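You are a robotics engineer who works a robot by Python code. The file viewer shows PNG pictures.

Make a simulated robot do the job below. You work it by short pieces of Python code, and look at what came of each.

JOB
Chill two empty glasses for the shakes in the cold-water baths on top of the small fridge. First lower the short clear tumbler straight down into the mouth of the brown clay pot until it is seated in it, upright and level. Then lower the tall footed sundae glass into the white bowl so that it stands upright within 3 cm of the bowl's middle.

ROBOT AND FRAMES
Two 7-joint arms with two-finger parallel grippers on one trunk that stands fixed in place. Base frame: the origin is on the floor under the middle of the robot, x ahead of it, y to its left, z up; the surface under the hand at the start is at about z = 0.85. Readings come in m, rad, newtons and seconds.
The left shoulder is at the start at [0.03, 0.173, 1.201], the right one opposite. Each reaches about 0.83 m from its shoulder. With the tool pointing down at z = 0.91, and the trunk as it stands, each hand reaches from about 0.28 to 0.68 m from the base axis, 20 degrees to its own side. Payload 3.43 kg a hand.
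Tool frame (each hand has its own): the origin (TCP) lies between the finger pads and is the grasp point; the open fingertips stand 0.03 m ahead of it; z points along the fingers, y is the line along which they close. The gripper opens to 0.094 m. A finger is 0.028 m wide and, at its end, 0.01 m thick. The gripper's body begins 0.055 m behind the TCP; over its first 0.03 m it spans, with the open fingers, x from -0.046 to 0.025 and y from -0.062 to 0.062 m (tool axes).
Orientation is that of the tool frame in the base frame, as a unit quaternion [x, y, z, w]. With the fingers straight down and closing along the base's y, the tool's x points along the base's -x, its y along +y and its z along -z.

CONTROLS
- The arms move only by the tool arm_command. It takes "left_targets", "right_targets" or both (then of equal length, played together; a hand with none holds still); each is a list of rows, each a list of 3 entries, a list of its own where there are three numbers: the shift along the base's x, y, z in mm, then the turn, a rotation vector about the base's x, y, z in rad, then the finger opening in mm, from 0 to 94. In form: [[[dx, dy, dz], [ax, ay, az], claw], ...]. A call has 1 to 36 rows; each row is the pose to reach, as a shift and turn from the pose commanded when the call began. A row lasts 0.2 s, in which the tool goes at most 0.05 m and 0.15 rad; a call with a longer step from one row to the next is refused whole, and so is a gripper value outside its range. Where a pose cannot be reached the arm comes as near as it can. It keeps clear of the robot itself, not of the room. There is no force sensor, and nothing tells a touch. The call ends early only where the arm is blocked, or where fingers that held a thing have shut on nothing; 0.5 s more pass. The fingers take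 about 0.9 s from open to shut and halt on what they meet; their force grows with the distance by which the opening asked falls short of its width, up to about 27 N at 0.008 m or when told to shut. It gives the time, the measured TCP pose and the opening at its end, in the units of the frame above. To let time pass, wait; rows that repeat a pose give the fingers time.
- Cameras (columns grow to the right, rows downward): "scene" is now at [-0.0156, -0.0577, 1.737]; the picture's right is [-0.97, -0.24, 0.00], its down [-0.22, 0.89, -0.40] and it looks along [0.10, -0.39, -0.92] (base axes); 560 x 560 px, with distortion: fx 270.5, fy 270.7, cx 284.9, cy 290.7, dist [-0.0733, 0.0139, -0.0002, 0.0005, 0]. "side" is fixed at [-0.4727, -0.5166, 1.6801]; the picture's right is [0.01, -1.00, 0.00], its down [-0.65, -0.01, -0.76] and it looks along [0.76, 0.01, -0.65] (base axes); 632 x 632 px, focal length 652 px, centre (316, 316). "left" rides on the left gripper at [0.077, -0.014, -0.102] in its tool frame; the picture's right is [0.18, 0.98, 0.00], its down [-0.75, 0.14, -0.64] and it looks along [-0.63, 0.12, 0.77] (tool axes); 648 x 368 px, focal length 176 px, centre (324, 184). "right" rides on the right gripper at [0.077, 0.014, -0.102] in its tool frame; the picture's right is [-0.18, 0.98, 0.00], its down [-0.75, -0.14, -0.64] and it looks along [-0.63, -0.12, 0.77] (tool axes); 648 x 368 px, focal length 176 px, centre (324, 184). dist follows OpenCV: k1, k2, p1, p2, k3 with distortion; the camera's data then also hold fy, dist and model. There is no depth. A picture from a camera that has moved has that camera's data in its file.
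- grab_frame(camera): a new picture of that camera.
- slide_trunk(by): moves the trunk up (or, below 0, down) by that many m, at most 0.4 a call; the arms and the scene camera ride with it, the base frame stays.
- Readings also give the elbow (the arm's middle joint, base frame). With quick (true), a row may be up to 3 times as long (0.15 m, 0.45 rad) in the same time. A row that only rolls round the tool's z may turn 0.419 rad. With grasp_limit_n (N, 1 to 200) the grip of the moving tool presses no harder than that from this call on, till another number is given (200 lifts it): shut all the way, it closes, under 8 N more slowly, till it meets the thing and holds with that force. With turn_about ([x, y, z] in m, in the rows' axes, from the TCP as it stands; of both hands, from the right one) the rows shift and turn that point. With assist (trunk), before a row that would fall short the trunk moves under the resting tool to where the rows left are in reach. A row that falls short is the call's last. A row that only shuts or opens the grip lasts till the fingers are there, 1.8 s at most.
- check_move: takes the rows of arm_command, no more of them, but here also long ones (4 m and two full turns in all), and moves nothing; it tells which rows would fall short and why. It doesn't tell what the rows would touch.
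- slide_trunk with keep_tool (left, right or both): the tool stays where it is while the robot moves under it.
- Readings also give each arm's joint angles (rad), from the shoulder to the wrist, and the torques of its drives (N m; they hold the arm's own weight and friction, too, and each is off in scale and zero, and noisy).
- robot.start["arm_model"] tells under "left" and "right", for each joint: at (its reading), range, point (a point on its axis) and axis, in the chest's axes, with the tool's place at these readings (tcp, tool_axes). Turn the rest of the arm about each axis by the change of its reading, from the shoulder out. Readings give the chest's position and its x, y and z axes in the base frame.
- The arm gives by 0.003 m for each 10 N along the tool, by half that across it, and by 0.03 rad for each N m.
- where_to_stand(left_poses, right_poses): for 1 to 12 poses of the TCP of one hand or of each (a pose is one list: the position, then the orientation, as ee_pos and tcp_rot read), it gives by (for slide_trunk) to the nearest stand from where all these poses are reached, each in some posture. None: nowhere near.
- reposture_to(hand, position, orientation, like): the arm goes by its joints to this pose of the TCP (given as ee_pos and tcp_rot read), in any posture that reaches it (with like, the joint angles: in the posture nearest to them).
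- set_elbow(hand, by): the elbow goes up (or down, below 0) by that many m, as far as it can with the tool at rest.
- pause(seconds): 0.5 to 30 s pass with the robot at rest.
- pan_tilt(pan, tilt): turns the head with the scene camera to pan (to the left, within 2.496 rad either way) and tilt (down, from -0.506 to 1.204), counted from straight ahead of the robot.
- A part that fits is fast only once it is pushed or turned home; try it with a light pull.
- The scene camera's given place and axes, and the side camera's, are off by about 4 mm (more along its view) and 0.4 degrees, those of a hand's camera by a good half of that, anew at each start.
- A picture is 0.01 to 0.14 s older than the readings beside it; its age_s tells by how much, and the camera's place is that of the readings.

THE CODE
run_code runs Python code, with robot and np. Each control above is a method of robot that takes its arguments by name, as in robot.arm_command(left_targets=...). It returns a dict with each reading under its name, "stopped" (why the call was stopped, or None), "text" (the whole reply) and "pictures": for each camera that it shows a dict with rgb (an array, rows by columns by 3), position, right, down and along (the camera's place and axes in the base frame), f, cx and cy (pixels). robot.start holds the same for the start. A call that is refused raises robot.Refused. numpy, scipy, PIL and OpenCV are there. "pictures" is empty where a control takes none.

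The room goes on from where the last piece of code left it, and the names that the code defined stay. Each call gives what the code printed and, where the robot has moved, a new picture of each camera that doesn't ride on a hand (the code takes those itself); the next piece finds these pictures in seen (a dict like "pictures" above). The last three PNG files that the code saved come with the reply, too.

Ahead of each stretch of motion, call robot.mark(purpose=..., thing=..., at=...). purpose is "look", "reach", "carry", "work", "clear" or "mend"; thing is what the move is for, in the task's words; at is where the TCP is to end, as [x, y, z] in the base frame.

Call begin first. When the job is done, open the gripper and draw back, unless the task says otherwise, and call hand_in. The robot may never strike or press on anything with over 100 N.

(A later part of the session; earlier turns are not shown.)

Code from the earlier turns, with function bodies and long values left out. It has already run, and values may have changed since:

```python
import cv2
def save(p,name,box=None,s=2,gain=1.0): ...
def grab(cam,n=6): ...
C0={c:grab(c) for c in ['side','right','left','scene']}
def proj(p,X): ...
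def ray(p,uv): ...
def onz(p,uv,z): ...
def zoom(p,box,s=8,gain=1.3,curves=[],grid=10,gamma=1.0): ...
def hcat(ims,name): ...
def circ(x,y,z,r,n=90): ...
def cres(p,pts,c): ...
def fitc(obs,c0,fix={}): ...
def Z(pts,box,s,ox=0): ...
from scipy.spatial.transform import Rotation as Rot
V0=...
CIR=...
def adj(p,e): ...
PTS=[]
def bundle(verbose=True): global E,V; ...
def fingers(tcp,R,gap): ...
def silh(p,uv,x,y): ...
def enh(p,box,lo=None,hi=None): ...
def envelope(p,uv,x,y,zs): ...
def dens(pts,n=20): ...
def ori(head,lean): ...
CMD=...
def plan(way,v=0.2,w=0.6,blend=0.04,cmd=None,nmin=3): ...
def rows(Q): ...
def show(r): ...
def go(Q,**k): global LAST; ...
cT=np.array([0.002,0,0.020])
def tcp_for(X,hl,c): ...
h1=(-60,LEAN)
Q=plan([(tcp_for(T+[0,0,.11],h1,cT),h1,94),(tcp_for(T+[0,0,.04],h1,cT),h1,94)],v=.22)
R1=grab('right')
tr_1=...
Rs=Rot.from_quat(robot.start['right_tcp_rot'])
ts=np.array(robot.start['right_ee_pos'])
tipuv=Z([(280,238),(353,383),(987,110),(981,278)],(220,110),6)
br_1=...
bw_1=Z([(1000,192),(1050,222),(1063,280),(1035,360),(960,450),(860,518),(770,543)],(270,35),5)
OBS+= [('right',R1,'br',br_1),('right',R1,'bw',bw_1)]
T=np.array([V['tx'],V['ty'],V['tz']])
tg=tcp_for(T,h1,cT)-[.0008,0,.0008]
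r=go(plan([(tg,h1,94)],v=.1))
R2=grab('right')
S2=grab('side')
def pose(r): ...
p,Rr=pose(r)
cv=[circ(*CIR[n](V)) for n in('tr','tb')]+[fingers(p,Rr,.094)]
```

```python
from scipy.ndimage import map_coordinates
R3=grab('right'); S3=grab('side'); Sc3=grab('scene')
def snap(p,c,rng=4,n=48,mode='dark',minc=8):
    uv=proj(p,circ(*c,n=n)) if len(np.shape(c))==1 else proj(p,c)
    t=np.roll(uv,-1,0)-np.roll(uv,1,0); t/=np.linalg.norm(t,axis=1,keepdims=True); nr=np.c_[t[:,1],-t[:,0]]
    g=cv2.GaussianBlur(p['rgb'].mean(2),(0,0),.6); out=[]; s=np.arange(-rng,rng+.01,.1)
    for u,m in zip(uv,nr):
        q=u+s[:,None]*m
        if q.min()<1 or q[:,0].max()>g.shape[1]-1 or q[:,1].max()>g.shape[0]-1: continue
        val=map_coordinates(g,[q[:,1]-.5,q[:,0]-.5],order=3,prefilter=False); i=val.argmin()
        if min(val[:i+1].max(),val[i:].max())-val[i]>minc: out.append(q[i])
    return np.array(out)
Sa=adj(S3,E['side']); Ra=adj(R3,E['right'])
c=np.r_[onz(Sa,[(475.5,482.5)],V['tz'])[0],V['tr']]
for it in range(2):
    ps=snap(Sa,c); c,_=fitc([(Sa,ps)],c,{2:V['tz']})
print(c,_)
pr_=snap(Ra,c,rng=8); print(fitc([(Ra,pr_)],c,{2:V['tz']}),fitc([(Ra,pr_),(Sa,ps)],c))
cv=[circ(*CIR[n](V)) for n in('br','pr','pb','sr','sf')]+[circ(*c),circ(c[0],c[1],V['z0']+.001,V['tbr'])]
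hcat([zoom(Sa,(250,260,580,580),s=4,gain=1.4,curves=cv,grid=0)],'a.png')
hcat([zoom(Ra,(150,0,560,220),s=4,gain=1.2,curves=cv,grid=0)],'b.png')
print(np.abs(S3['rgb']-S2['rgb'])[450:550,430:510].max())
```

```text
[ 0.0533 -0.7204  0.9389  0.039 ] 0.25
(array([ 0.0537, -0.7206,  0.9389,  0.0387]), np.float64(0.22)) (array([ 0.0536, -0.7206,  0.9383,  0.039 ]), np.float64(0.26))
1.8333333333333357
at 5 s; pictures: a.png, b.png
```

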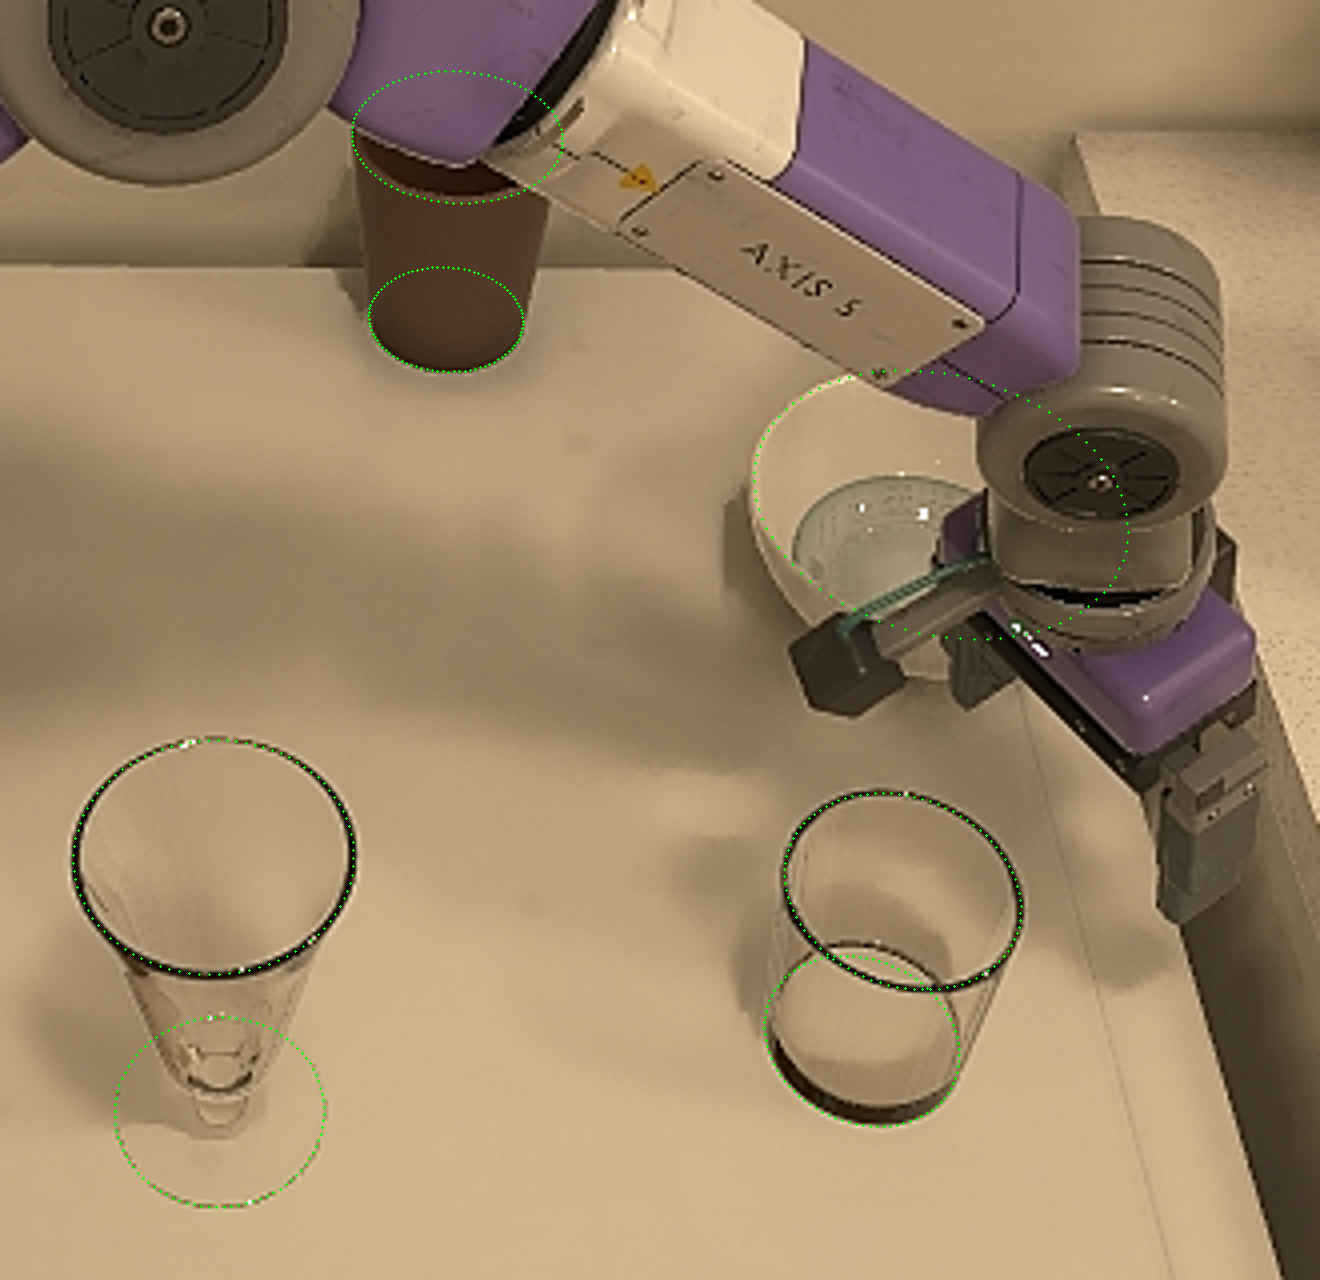

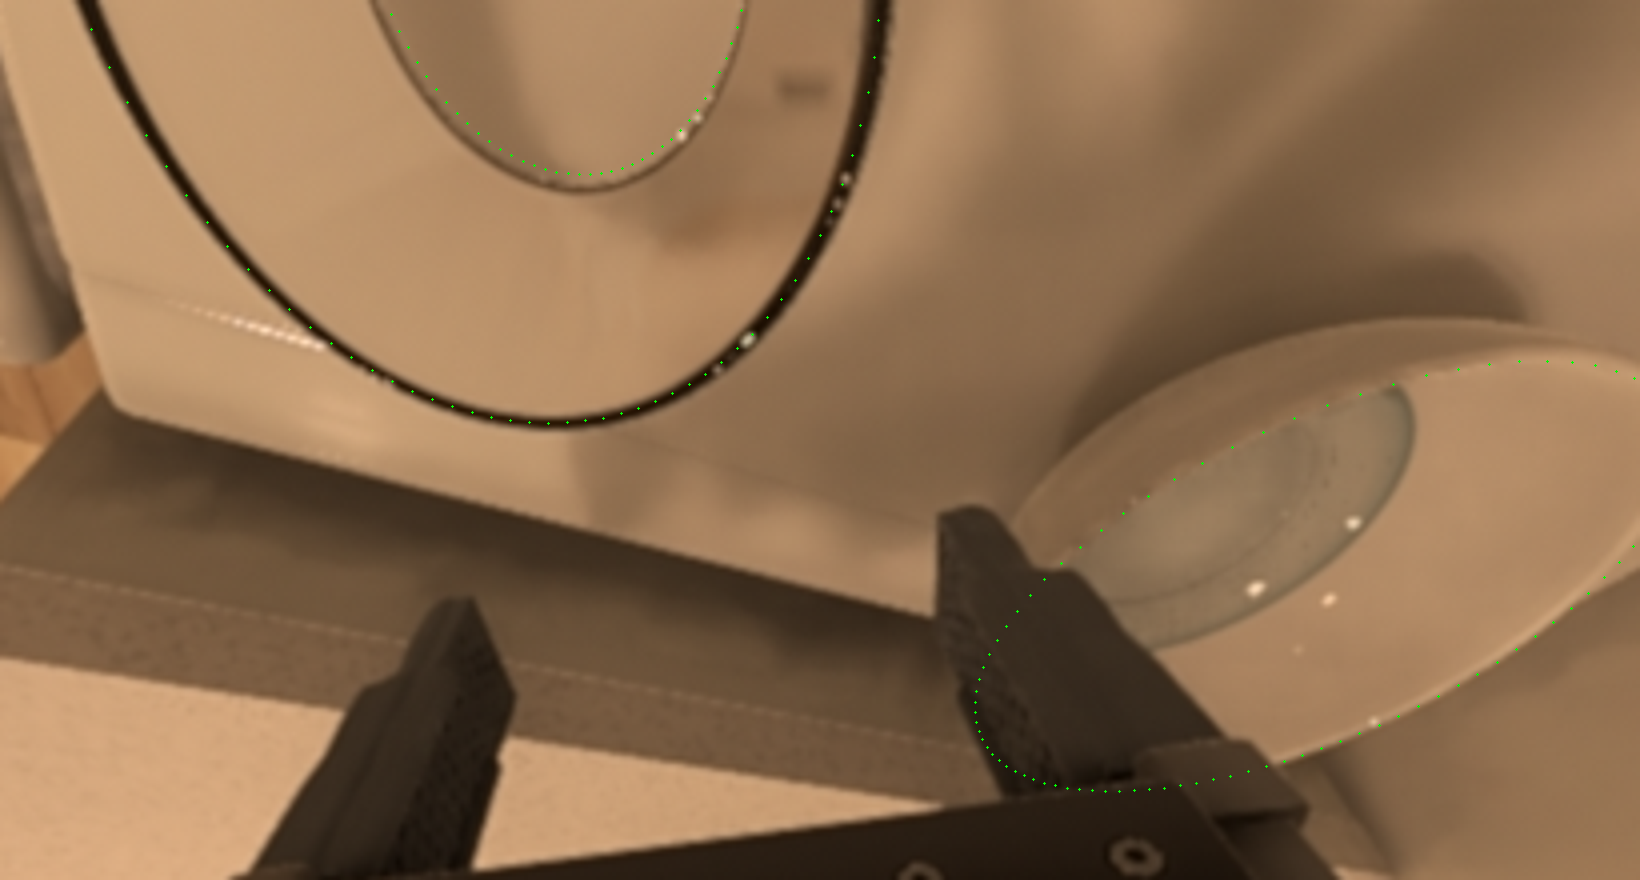

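```python
T=np.array([.0536,-.7206,.9387]); h1=(-56,10); h2=(0,10); cT=np.array([.0015,0,.0205])
tg=tcp_for(T,h1,cT)
robot.mark(purpose='reach',thing='short clear tumbler',at=tg.tolist())
d=tg-CMD['p']
r=go(plan([(CMD['p']+.35*d+[0,0,.025],(-58,12),94),(tg+[0,0,.025],h1,94),(tg,h1,94)],v=.11))
def tumbler_now(r,T):
    Ra=adj(grab('right'),E['right']); Sa=adj(grab('side'),E['side'])
    p,Rr=pose(r); c=np.r_[T,.039]
    cv=[circ(*c),fingers(p,Rr,r['right_finger_gap'])]
    u,v=proj(Sa,T)[0].astype(int)
    hcat([zoom(Ra,(240,60,410,220),s=6,gain=1.2,curves=cv),zoom(Sa,(u-55,v-50,u+55,v+70),s=7,gain=1.4,curves=cv)],'a.png')
    pts=snap(Ra,c,rng=5)
    if len(pts)>8:
        c1,e=fitc([(Ra,pts)],c,{3:.039}); print(c1,e,'in tool',Rr.inv().apply(c1[:3]-p).round(4))
    return Ra,Sa
R4,S4=tumbler_now(r,T)
```

```text
stopped None {'clock': 6.6, 'right_ee_pos': [0.0517, -0.7194, 0.9594], 'right_finger_gap': 0.0938, 'right_joint angles': [1.36, 0.639, -0.325, 1.415, 0.485, 0.66, -0.935], 'right_joint torques': [0.02, -18.57, -0.99, -4.68, -0.08, -0.29, 0.03], 'right_elbow': [0.0648, -0.4608, 1.351], 'chest position': [0.0006, -0.0009, 1.2008]}
err mm [-0.7 -0.5  0.3] rot [-0.0014 -0.0016  0.0034]
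[ 0.0534 -0.7187  0.9394  0.039 ] 0.45 in tool [0.0031 0.0018 0.0198]
at 7 s; pictures: scene, side, a.png
```

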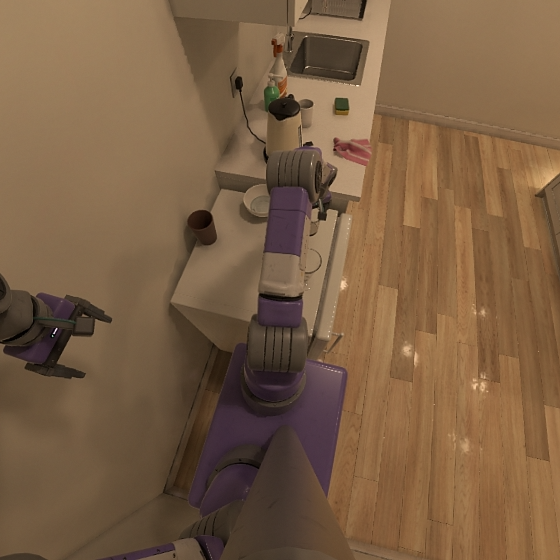

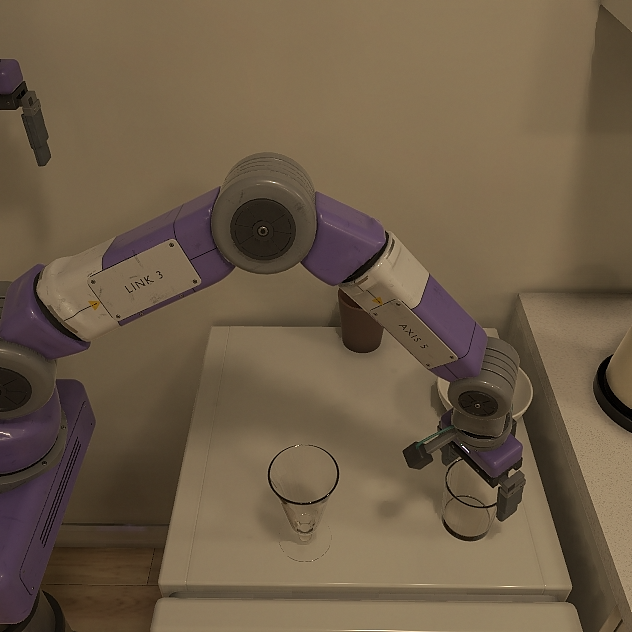

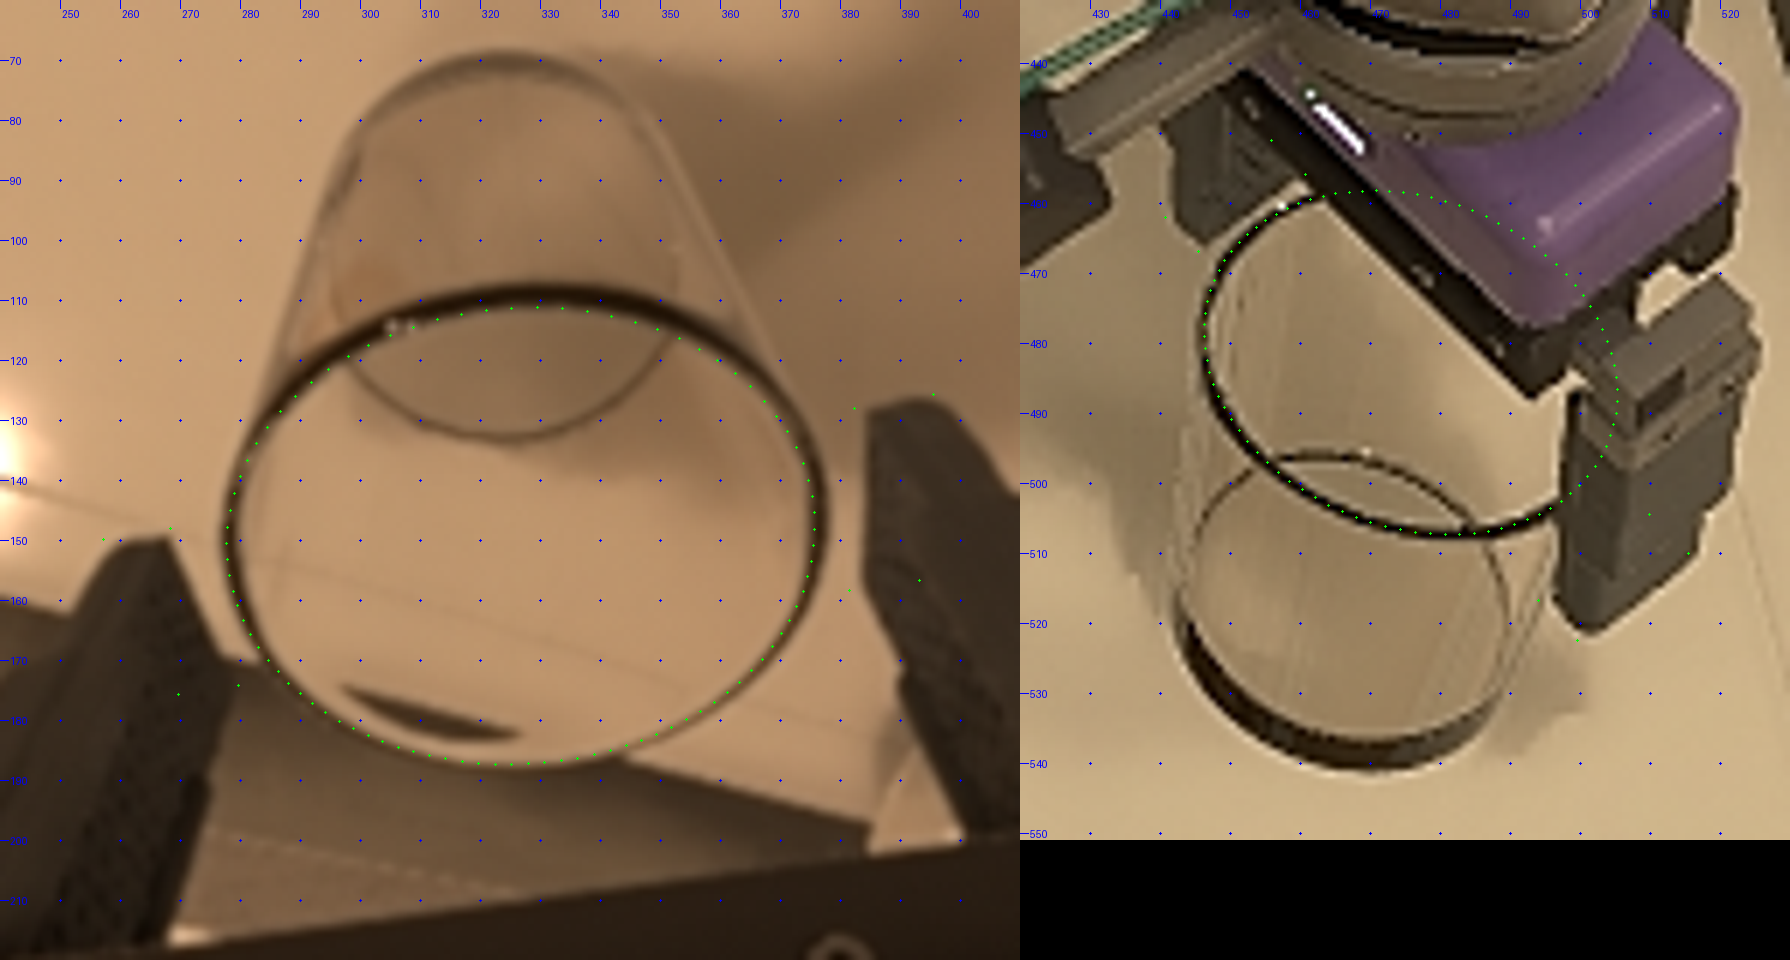

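```python
def grip(g,**k): return go([np.r_[CMD['p'],CMD['hl'],g]],**k)
r=grip(0,grasp_limit_n=16)
R5,S5=tumbler_now(r,T)
rG=r
```

```text
stopped None {'clock': 8.0, 'right_ee_pos': [0.0518, -0.7194, 0.9594], 'right_finger_gap': 0.0783, 'right_joint angles': [1.36, 0.639, -0.325, 1.415, 0.485, 0.66, -0.935], 'right_joint torques': [0.39, -18.46, -1.16, -5.02, -0.07, -0.24, 0.03], 'right_elbow': [0.0648, -0.4608, 1.351], 'chest position': [0.0007, -0.0009, 1.2008]}
err mm [-0.6 -0.5  0.3] rot [-0.003  -0.0007  0.0015]
[ 0.0526 -0.7189  0.9399  0.039 ] 0.35 in tool [0.0034 0.001  0.0192]
at 8 s; pictures: scene, side, a.png
```

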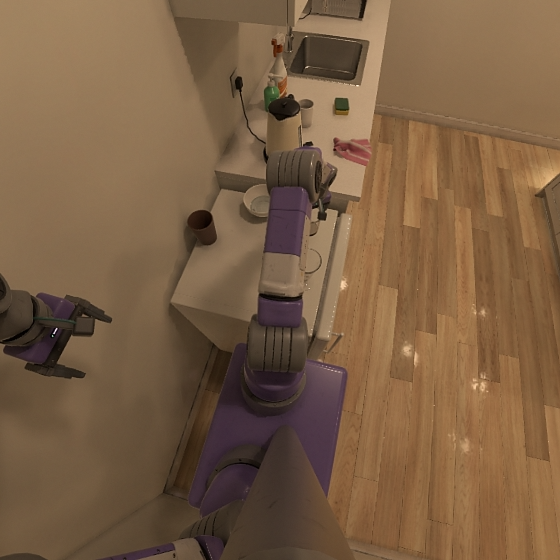

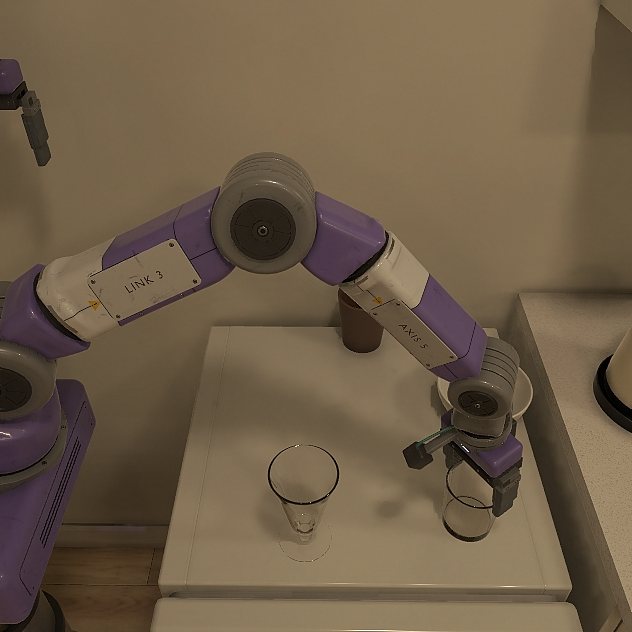

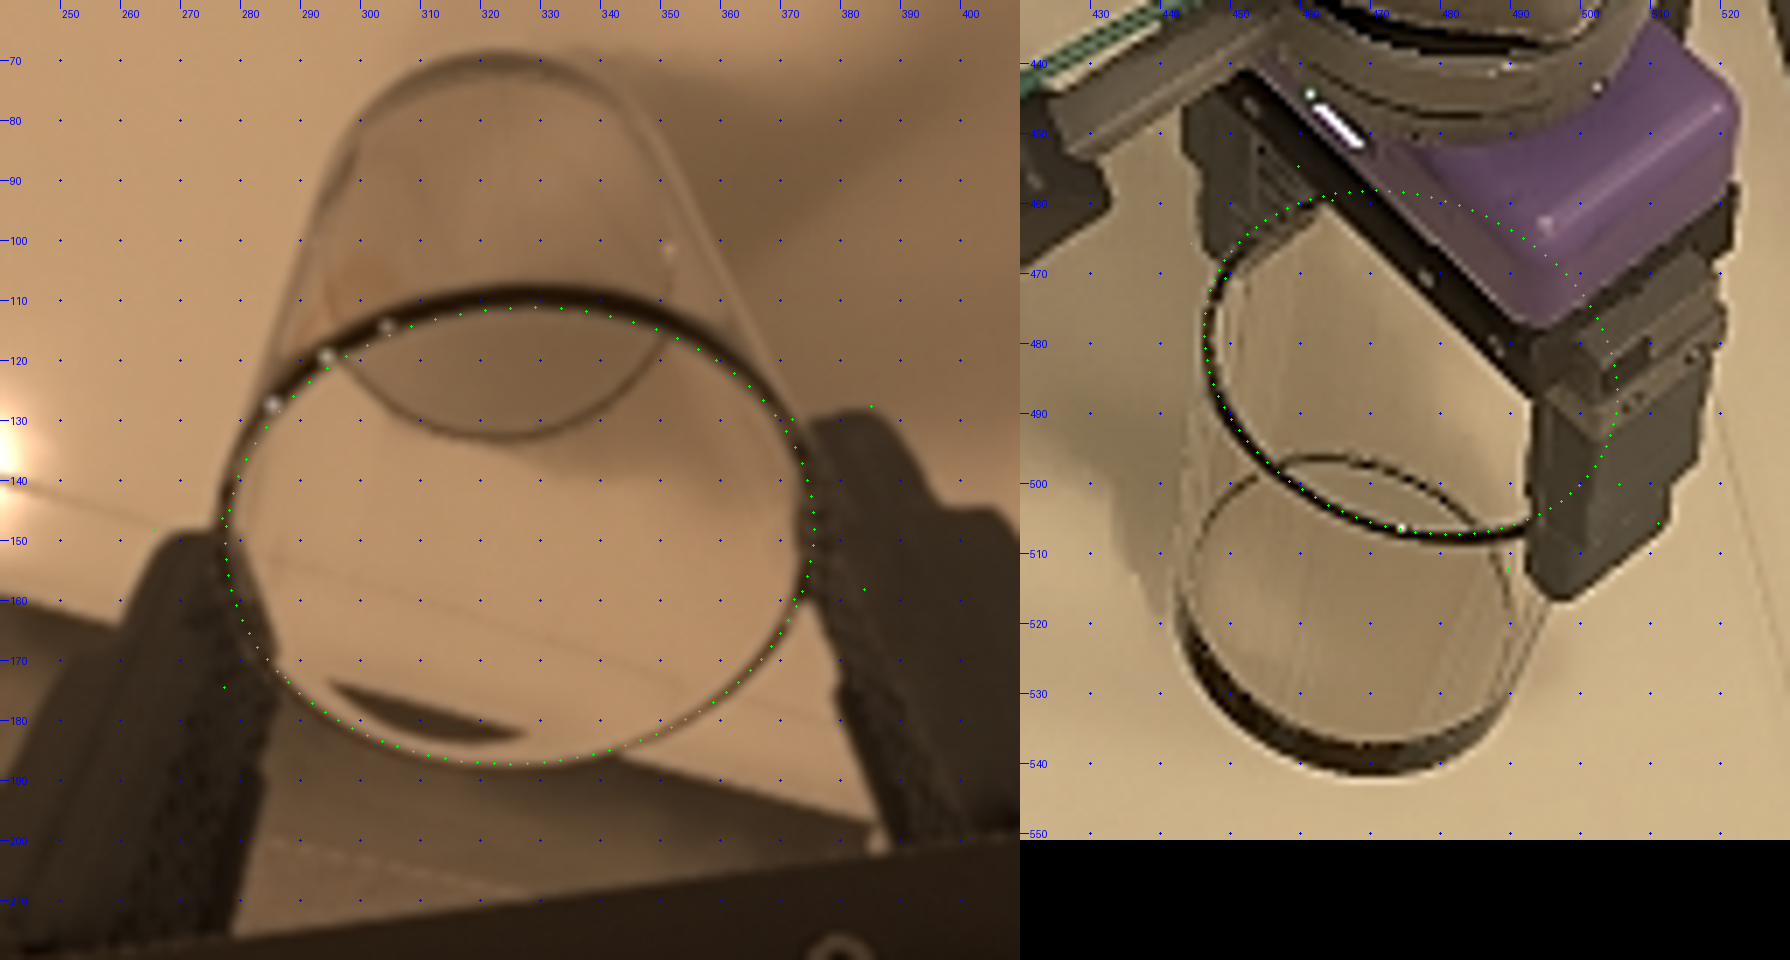

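```python
cT=np.array([.003,0.0003,.0198])
Pm=np.array([V['px']-.001,V['py'],V['pz']])
robot.mark(purpose='carry',thing='short clear tumbler into the brown clay pot',at=tcp_for(Pm+[0,0,.014],h2,cT).tolist())
up=tcp_for(Pm+[0,0,.118],h2,cT)
Q=plan([(CMD['p']+[0,0,.09],h1,0),(up+[-.11,-.035,.012],(-14,10),0),(up,h2,0)],v=.17,blend=.05)
r=go(Q)
R6=grab('right');S6=grab('side');L6=grab('left');Sc6=grab('scene')
def held(r,z,rad):
    p,Rr=pose(r); pg,Rg=pose(rG)
    return p+Rr.apply(cT+Rg.inv().apply(circ(0,0,z,rad)))
def views(r,Rp,Sp,Lp,Scp):
    cv=[circ(*CIR[n](V)) for n in('pr','pb')]+[held(r,0,.039),held(r,-.0915,.0344)]
    hcat([zoom(adj(Rp,E['right']),(250,10,400,200),s=6,gain=1.2,gamma=.8,curves=cv)],'a.png')
    hcat([zoom(adj(Sp,E['side']),(320,200,420,365),s=6,gain=1.2,gamma=.8,curves=cv),zoom(adj(Lp,E['left']),(0,20,150,150),s=6,gain=1.2,gamma=.8,curves=cv)],'b.png')
    hcat([zoom(adj(Scp,E['scene']),(150,160,250,260),s=8,gain=1.2,gamma=.8,curves=cv)],'c.png')
views(r,R6,S6,L6,Sc6)
```

```text
stopped None {'clock': 11.8, 'right_ee_pos': [0.4302, -0.5855, 1.0949], 'right_finger_gap': 0.0783, 'right_joint angles': [0.663, 0.592, -0.185, 1.161, -0.01, 1.019, -0.824], 'right_joint torques': [-3.65, -19.76, 1.82, -6.47, 0.06, -0.34, 0.04], 'right_elbow': [0.1905, -0.3821, 1.3891], 'chest position': [0.001, -0.0012, 1.2008]}
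err mm [ 0.   0.  -0.9] rot [-0.002  -0.0017 -0.0002]
at 12 s; pictures: scene, side, a.png, b.png, c.png
```

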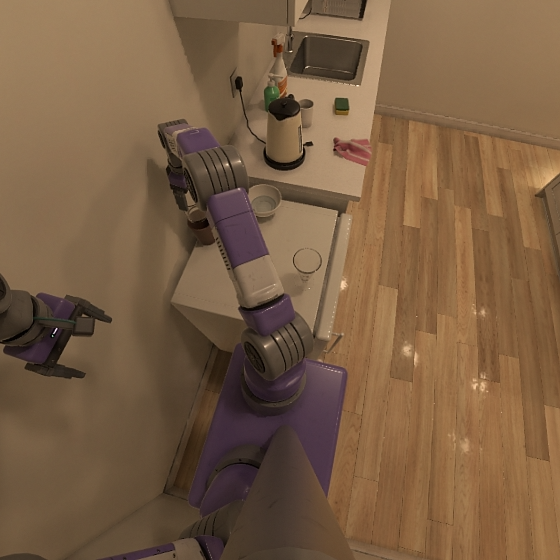

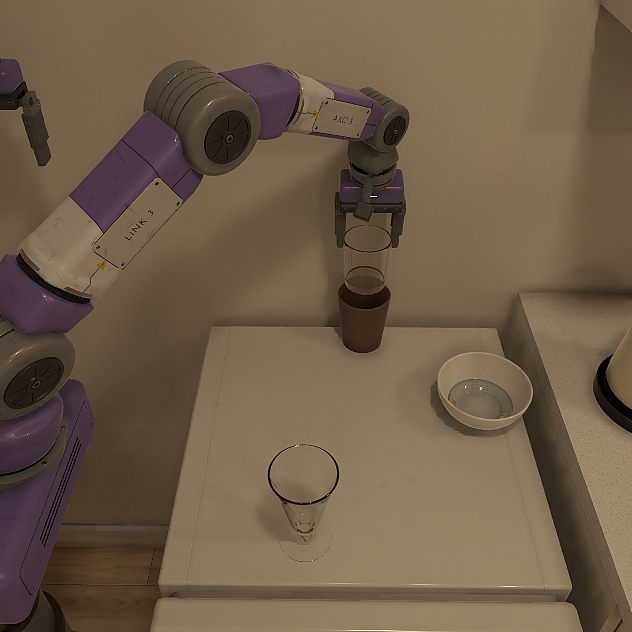

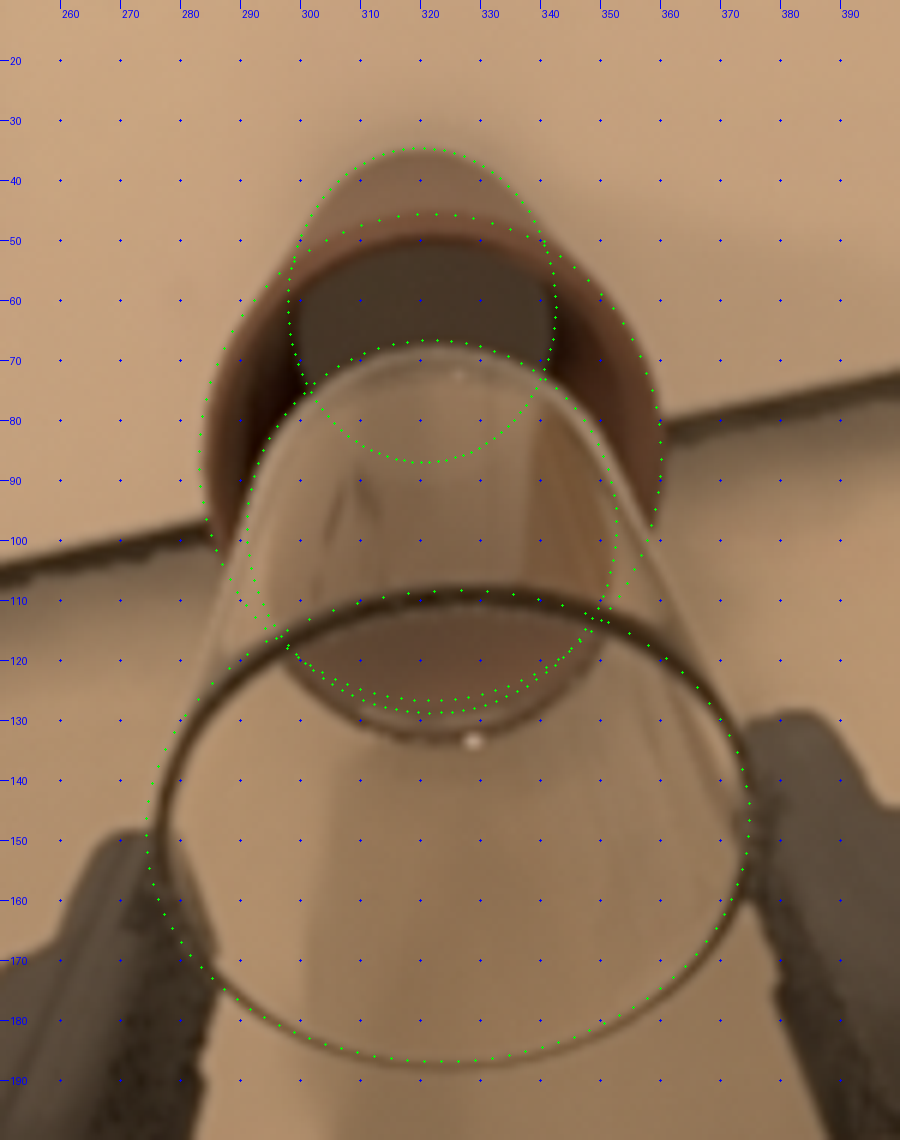

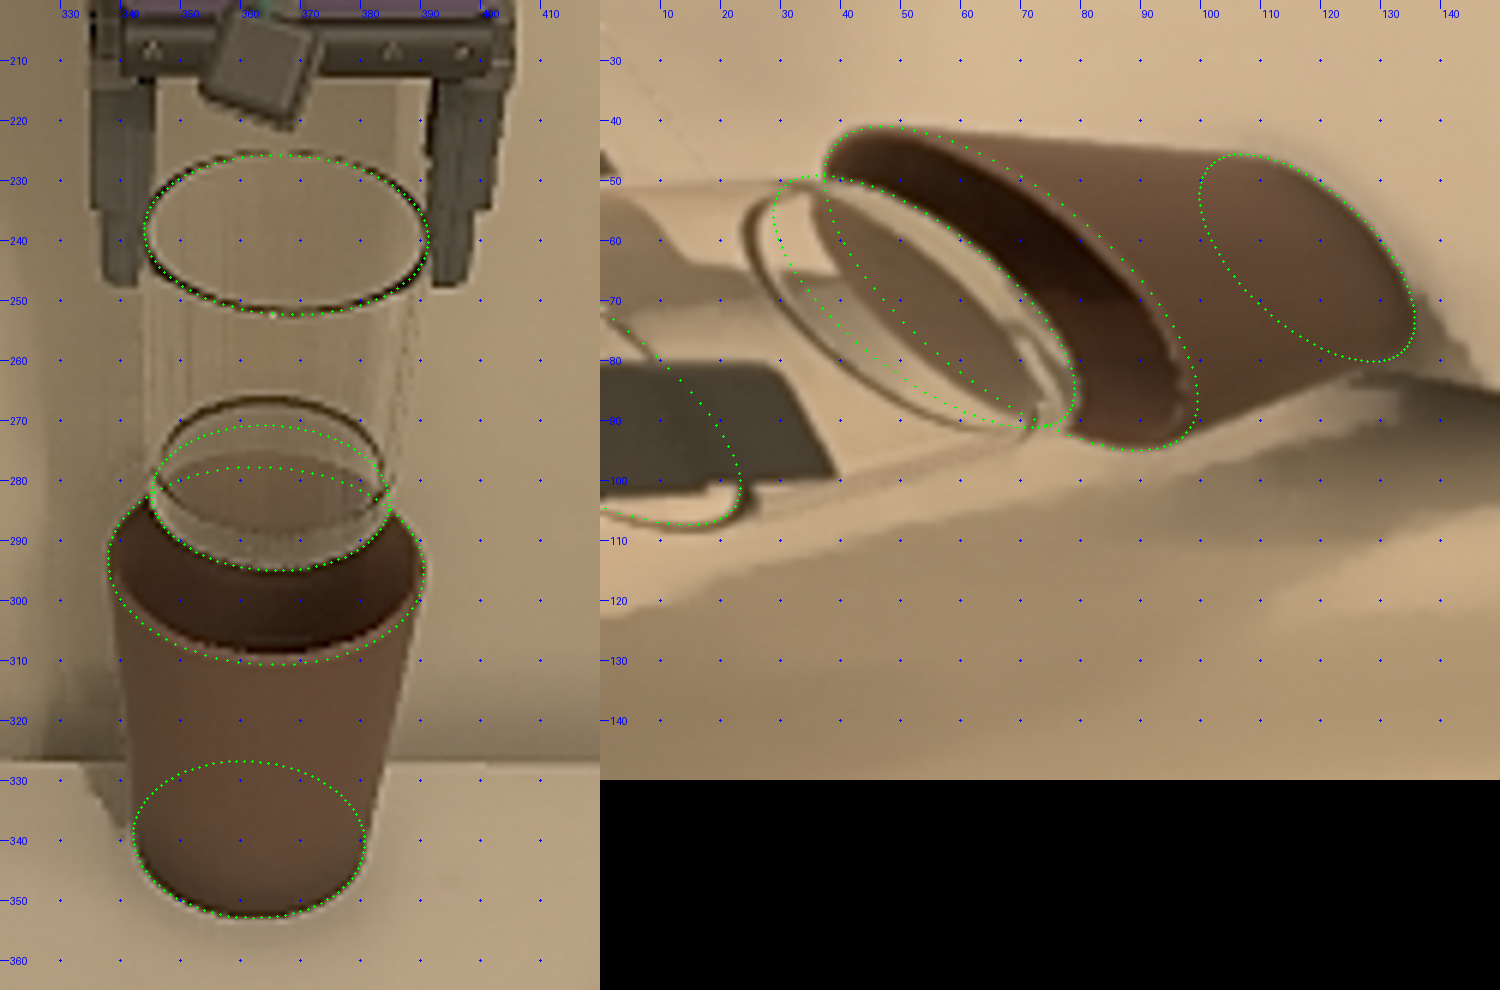

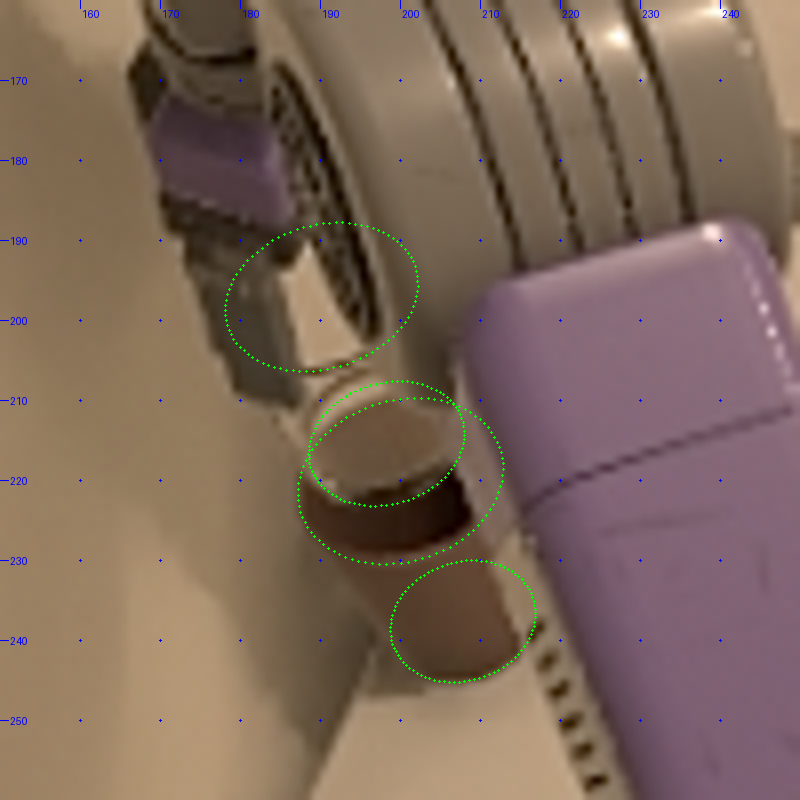

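```python
R6=grab('right',20); Ra=adj(R6,E['right'])
b=(275,28,370,110)
hcat([zoom(Ra,b,s=14,gain=1.3,gamma=.8)],'a.png')
tq=[robot.grab_frame(camera='side') for i in range(1)]; print(tq[0]['text'])
```

```text
taken
at 12 s; pictures: a.png
```

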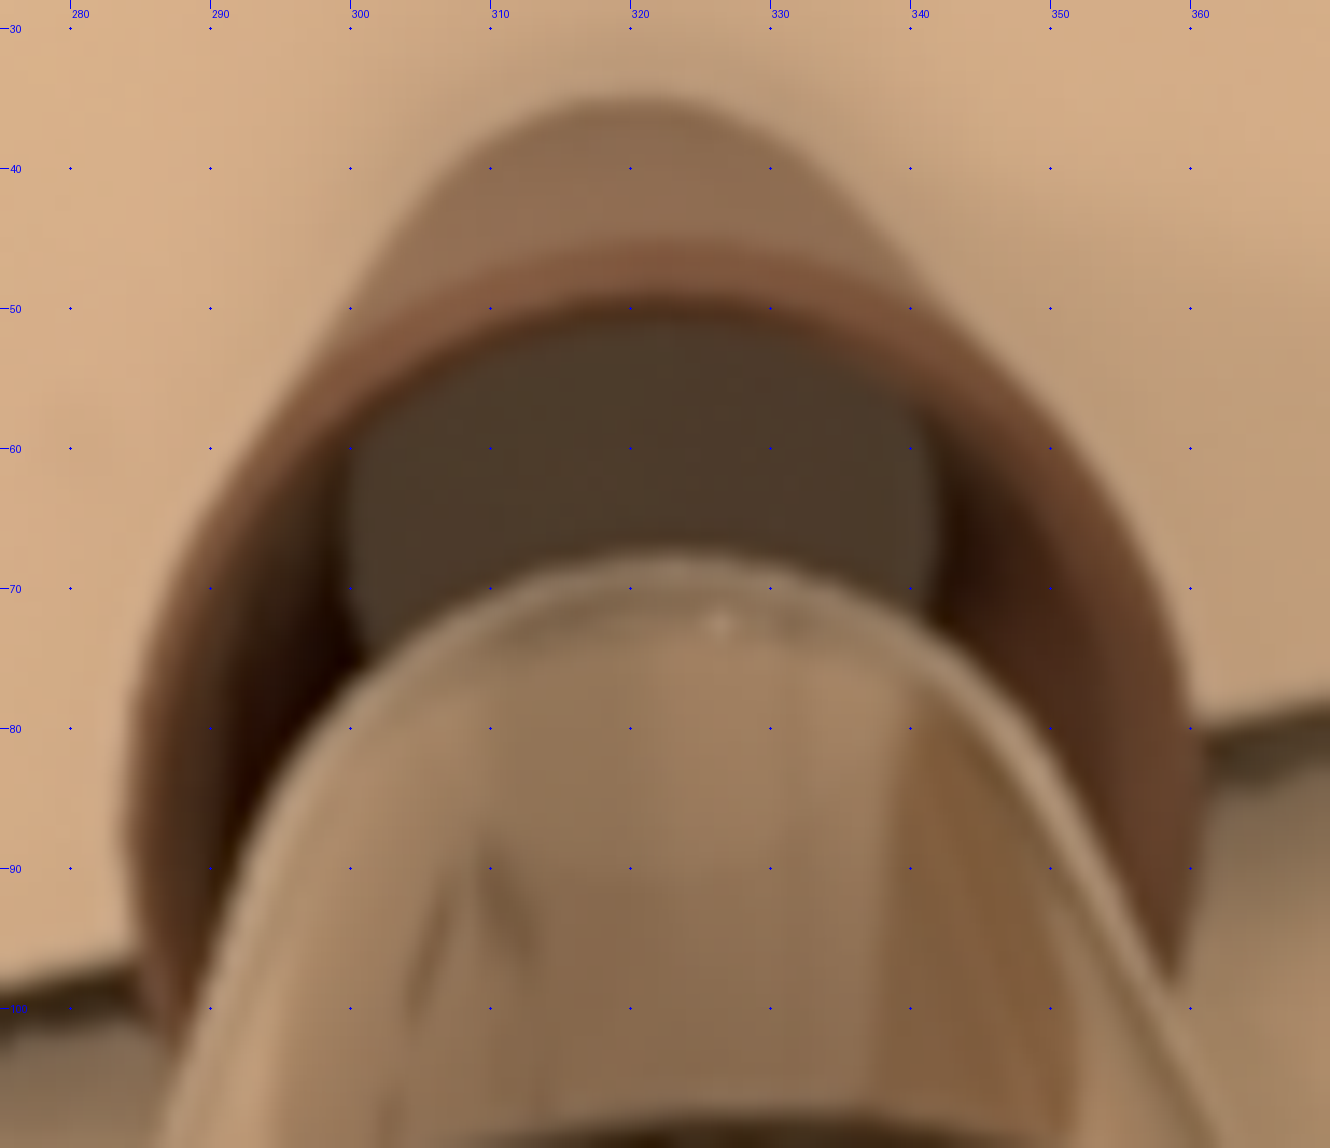

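```python
po=Z([(140,1010),(121,830),(135,700),(175,575),(230,480),(430,303),(540,258),(660,240),(800,258),(900,297),(1080,440),(1150,560),(1190,680),(1203,830),(1185,970)],(275,28),14)
pin=Z([(340,440),(420,378),(530,325),(660,303),(790,325),(900,378),(1000,460)],(275,28),14)
pw=Z([(352,460),(345,530),(350,590),(368,645),(922,410),(936,470),(938,530),(927,595)],(275,28),14)
c,e=fitc([(Ra,po)],CIR['pr'](V),{2:V['pz']}); print(c,e)
print(fitc([(Ra,po)],CIR['pr'](V),{3:V['pr']}))
print(fitc([(Ra,pin)],c,{0:c[0],1:c[1],2:c[2]}))
print(fitc([(Ra,pw)],[c[0],c[1],.87,.033],{0:c[0],1:c[1]}))
p,Rr=pose(LAST)
pts=snap(Ra,held(LAST,0,.039),rng=4); c1,e=fitc([(Ra,pts)],np.r_[p+Rr.apply(cT),.039],{3:.039}); print(c1,e)
tbb=Z([(255,840),(300,745),(370,668),(470,598),(570,562),(680,548),(800,570),(910,612),(1000,685)],(275,28),14)
print(fitc([(Ra,tbb)],[c1[0],c1[1],c1[2]-.0915,.034],{2:c1[2]-.0905}))
print(fitc([(Ra,tbb)],[c1[0],c1[1],c1[2]-.0915,.034],{2:c1[2]-.0905,3:.0344}))
```

```text
[ 0.4319 -0.5844  0.9578  0.0469] 0.27
(array([ 0.4311, -0.5843,  0.9599,  0.0465]), np.float64(0.27))
(array([ 0.4319, -0.5844,  0.9578,  0.0429]), np.float64(0.4))
(array([ 0.4319, -0.5844,  0.8657,  0.0328]), np.float64(0.31))
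[ 0.4317 -0.5841  1.075   0.039 ] 0.32
(array([ 0.4326, -0.5845,  0.9845,  0.0361]), np.float64(0.14))
(array([ 0.4306, -0.5845,  0.9845,  0.0344]), np.float64(0.34))
at 12 s; pictures: none, as the robot has not moved
```

```python
z_up=CMD['p'][2]
r=go(plan([(CMD['p']+[0,0,-.091],h2,0)],v=.07))
def allviews(r):
    ims=[grab(c) for c in('right','side','left','scene')]
    Rp,Sp,Lp,Scp=ims
    cv=[circ(*CIR[n](V)) for n in('pr','pb')]+[held(r,0,.039)]
    hcat([zoom(adj(Rp,E['right']),(250,40,400,200),s=6,gain=1.2,gamma=.8,curves=cv)],'a.png')
    hcat([zoom(adj(Sp,E['side']),(320,245,410,365),s=7,gain=1.2,gamma=.8,curves=cv),zoom(adj(Lp,E['left']),(0,20,150,120),s=7,gain=1.2,gamma=.8,curves=cv)],'b.png')
    Ra=adj(Rp,E['right']); p,Rr=pose(r)
    pts=snap(Ra,held(r,0,.039),rng=4); c1,e=fitc([(Ra,pts)],np.r_[p+Rr.apply(cT),.039],{3:.039}); print(c1,e,'in tool',Rr.inv().apply(c1[:3]-p).round(4),'stands out',round((p+Rr.apply(cT))[2]-V['pz'],4))
    return ims
I7=allviews(r)
```

```text
stopped None {'clock': 13.9, 'right_ee_pos': [0.4301, -0.5857, 1.0059], 'right_finger_gap': 0.0783, 'right_joint angles': [0.721, 0.724, -0.166, 1.213, 0.014, 0.836, -0.86], 'right_joint torques': [-2.68, -19.08, 1.34, -5.84, -0.16, -0.66, -0.06], 'right_elbow': [0.2074, -0.3987, 1.3492], 'chest position': [0.0005, -0.0005, 1.2009]}
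err mm [-0.1 -0.2  1.1] rot [ 0.0002 -0.0017 -0.002 ]
[ 0.4314 -0.5845  0.9864  0.039 ] 0.68 in tool [0.0021 0.0012 0.0194] stands out 0.0281
at 14 s; pictures: scene, side, a.png, b.png
```

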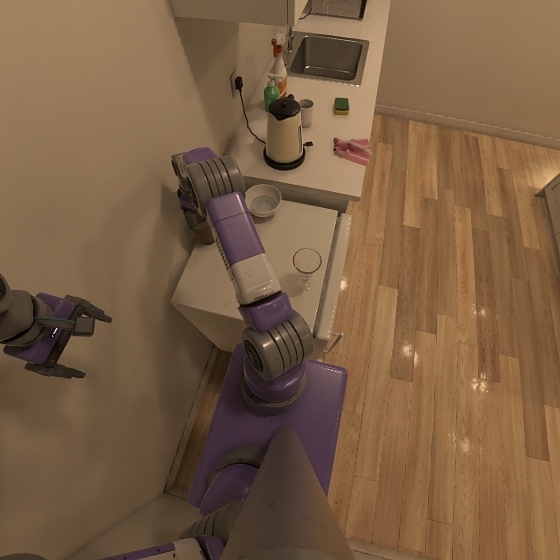

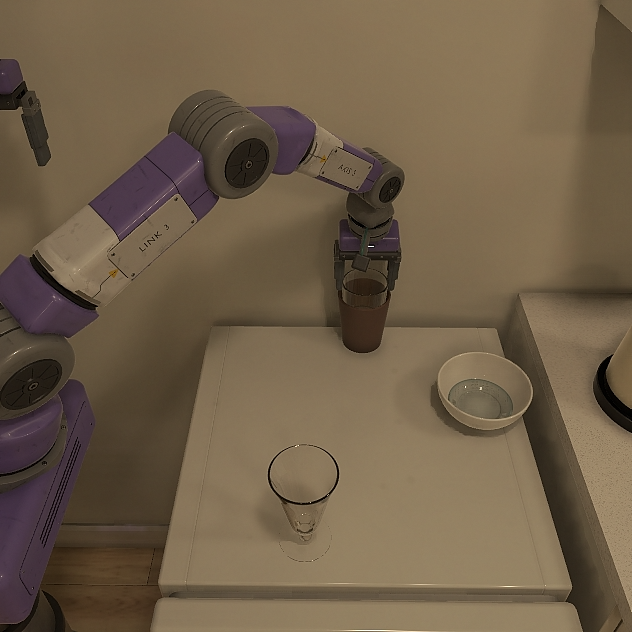

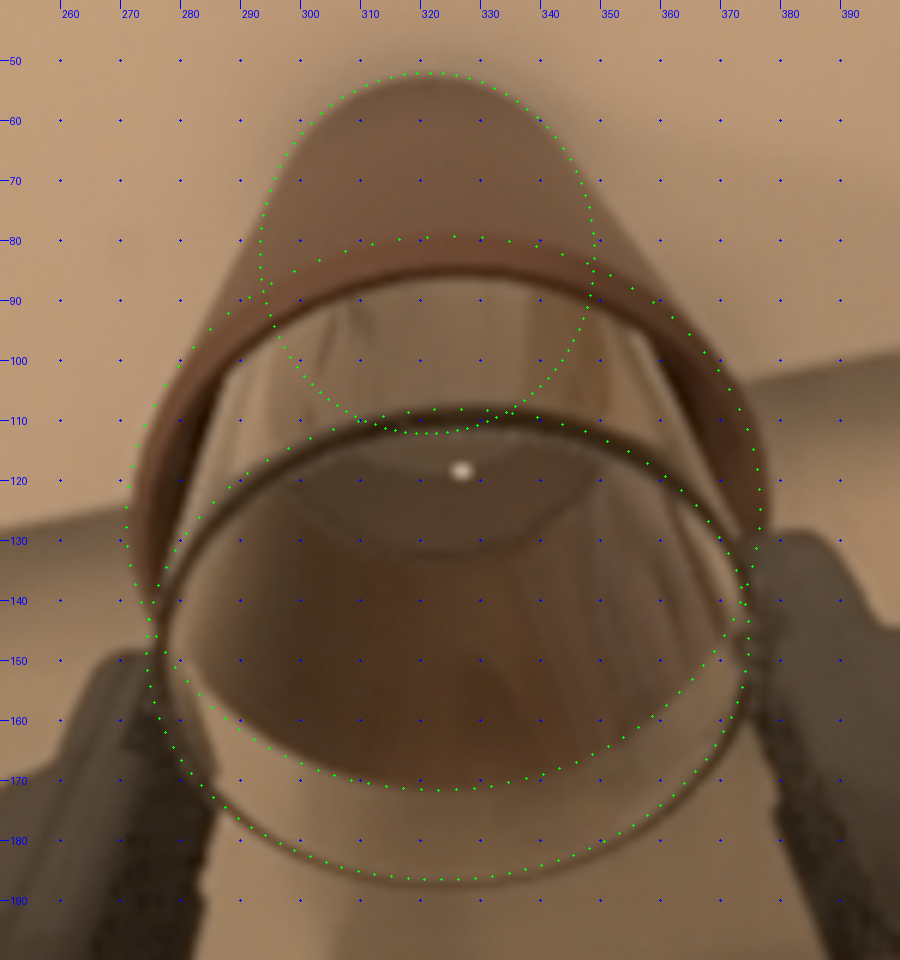

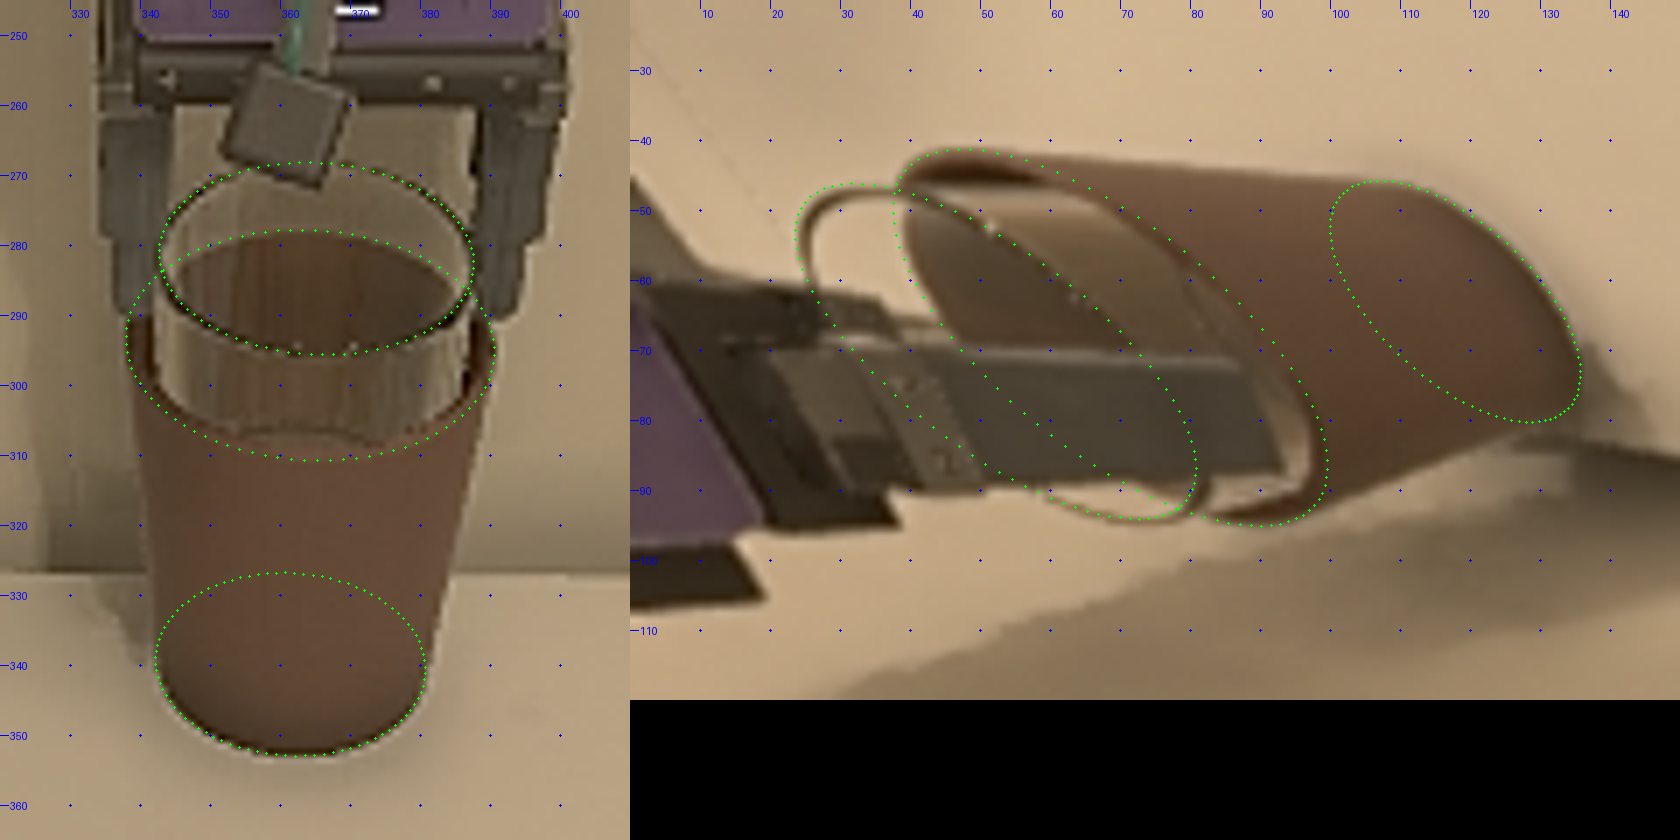

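```python
r=go(plan([(CMD['p']+[0,0.0003,-.007],h2,0)],v=.02))
I8=allviews(r)
```

```text
stopped None {'clock': 14.8, 'right_ee_pos': [0.4304, -0.5844, 1.0038], 'right_finger_gap': 0.0783, 'right_joint angles': [0.719, 0.723, -0.166, 1.22, 0.014, 0.822, -0.86], 'right_joint torques': [-1.54, -12.81, 0.84, -3.83, -0.27, -0.51, -0.06], 'right_elbow': [0.2074, -0.3987, 1.3492], 'chest position': [-0.0009, 0.001, 1.2008]}
err mm [0.2 0.8 6. ] rot [-0.0038 -0.0037 -0.0023]
[ 0.4301 -0.583   0.9854  0.039 ] 0.46 in tool [0.0036 0.0015 0.018 ] stands out 0.026
at 15 s; pictures: scene, side, a.png, b.png
```

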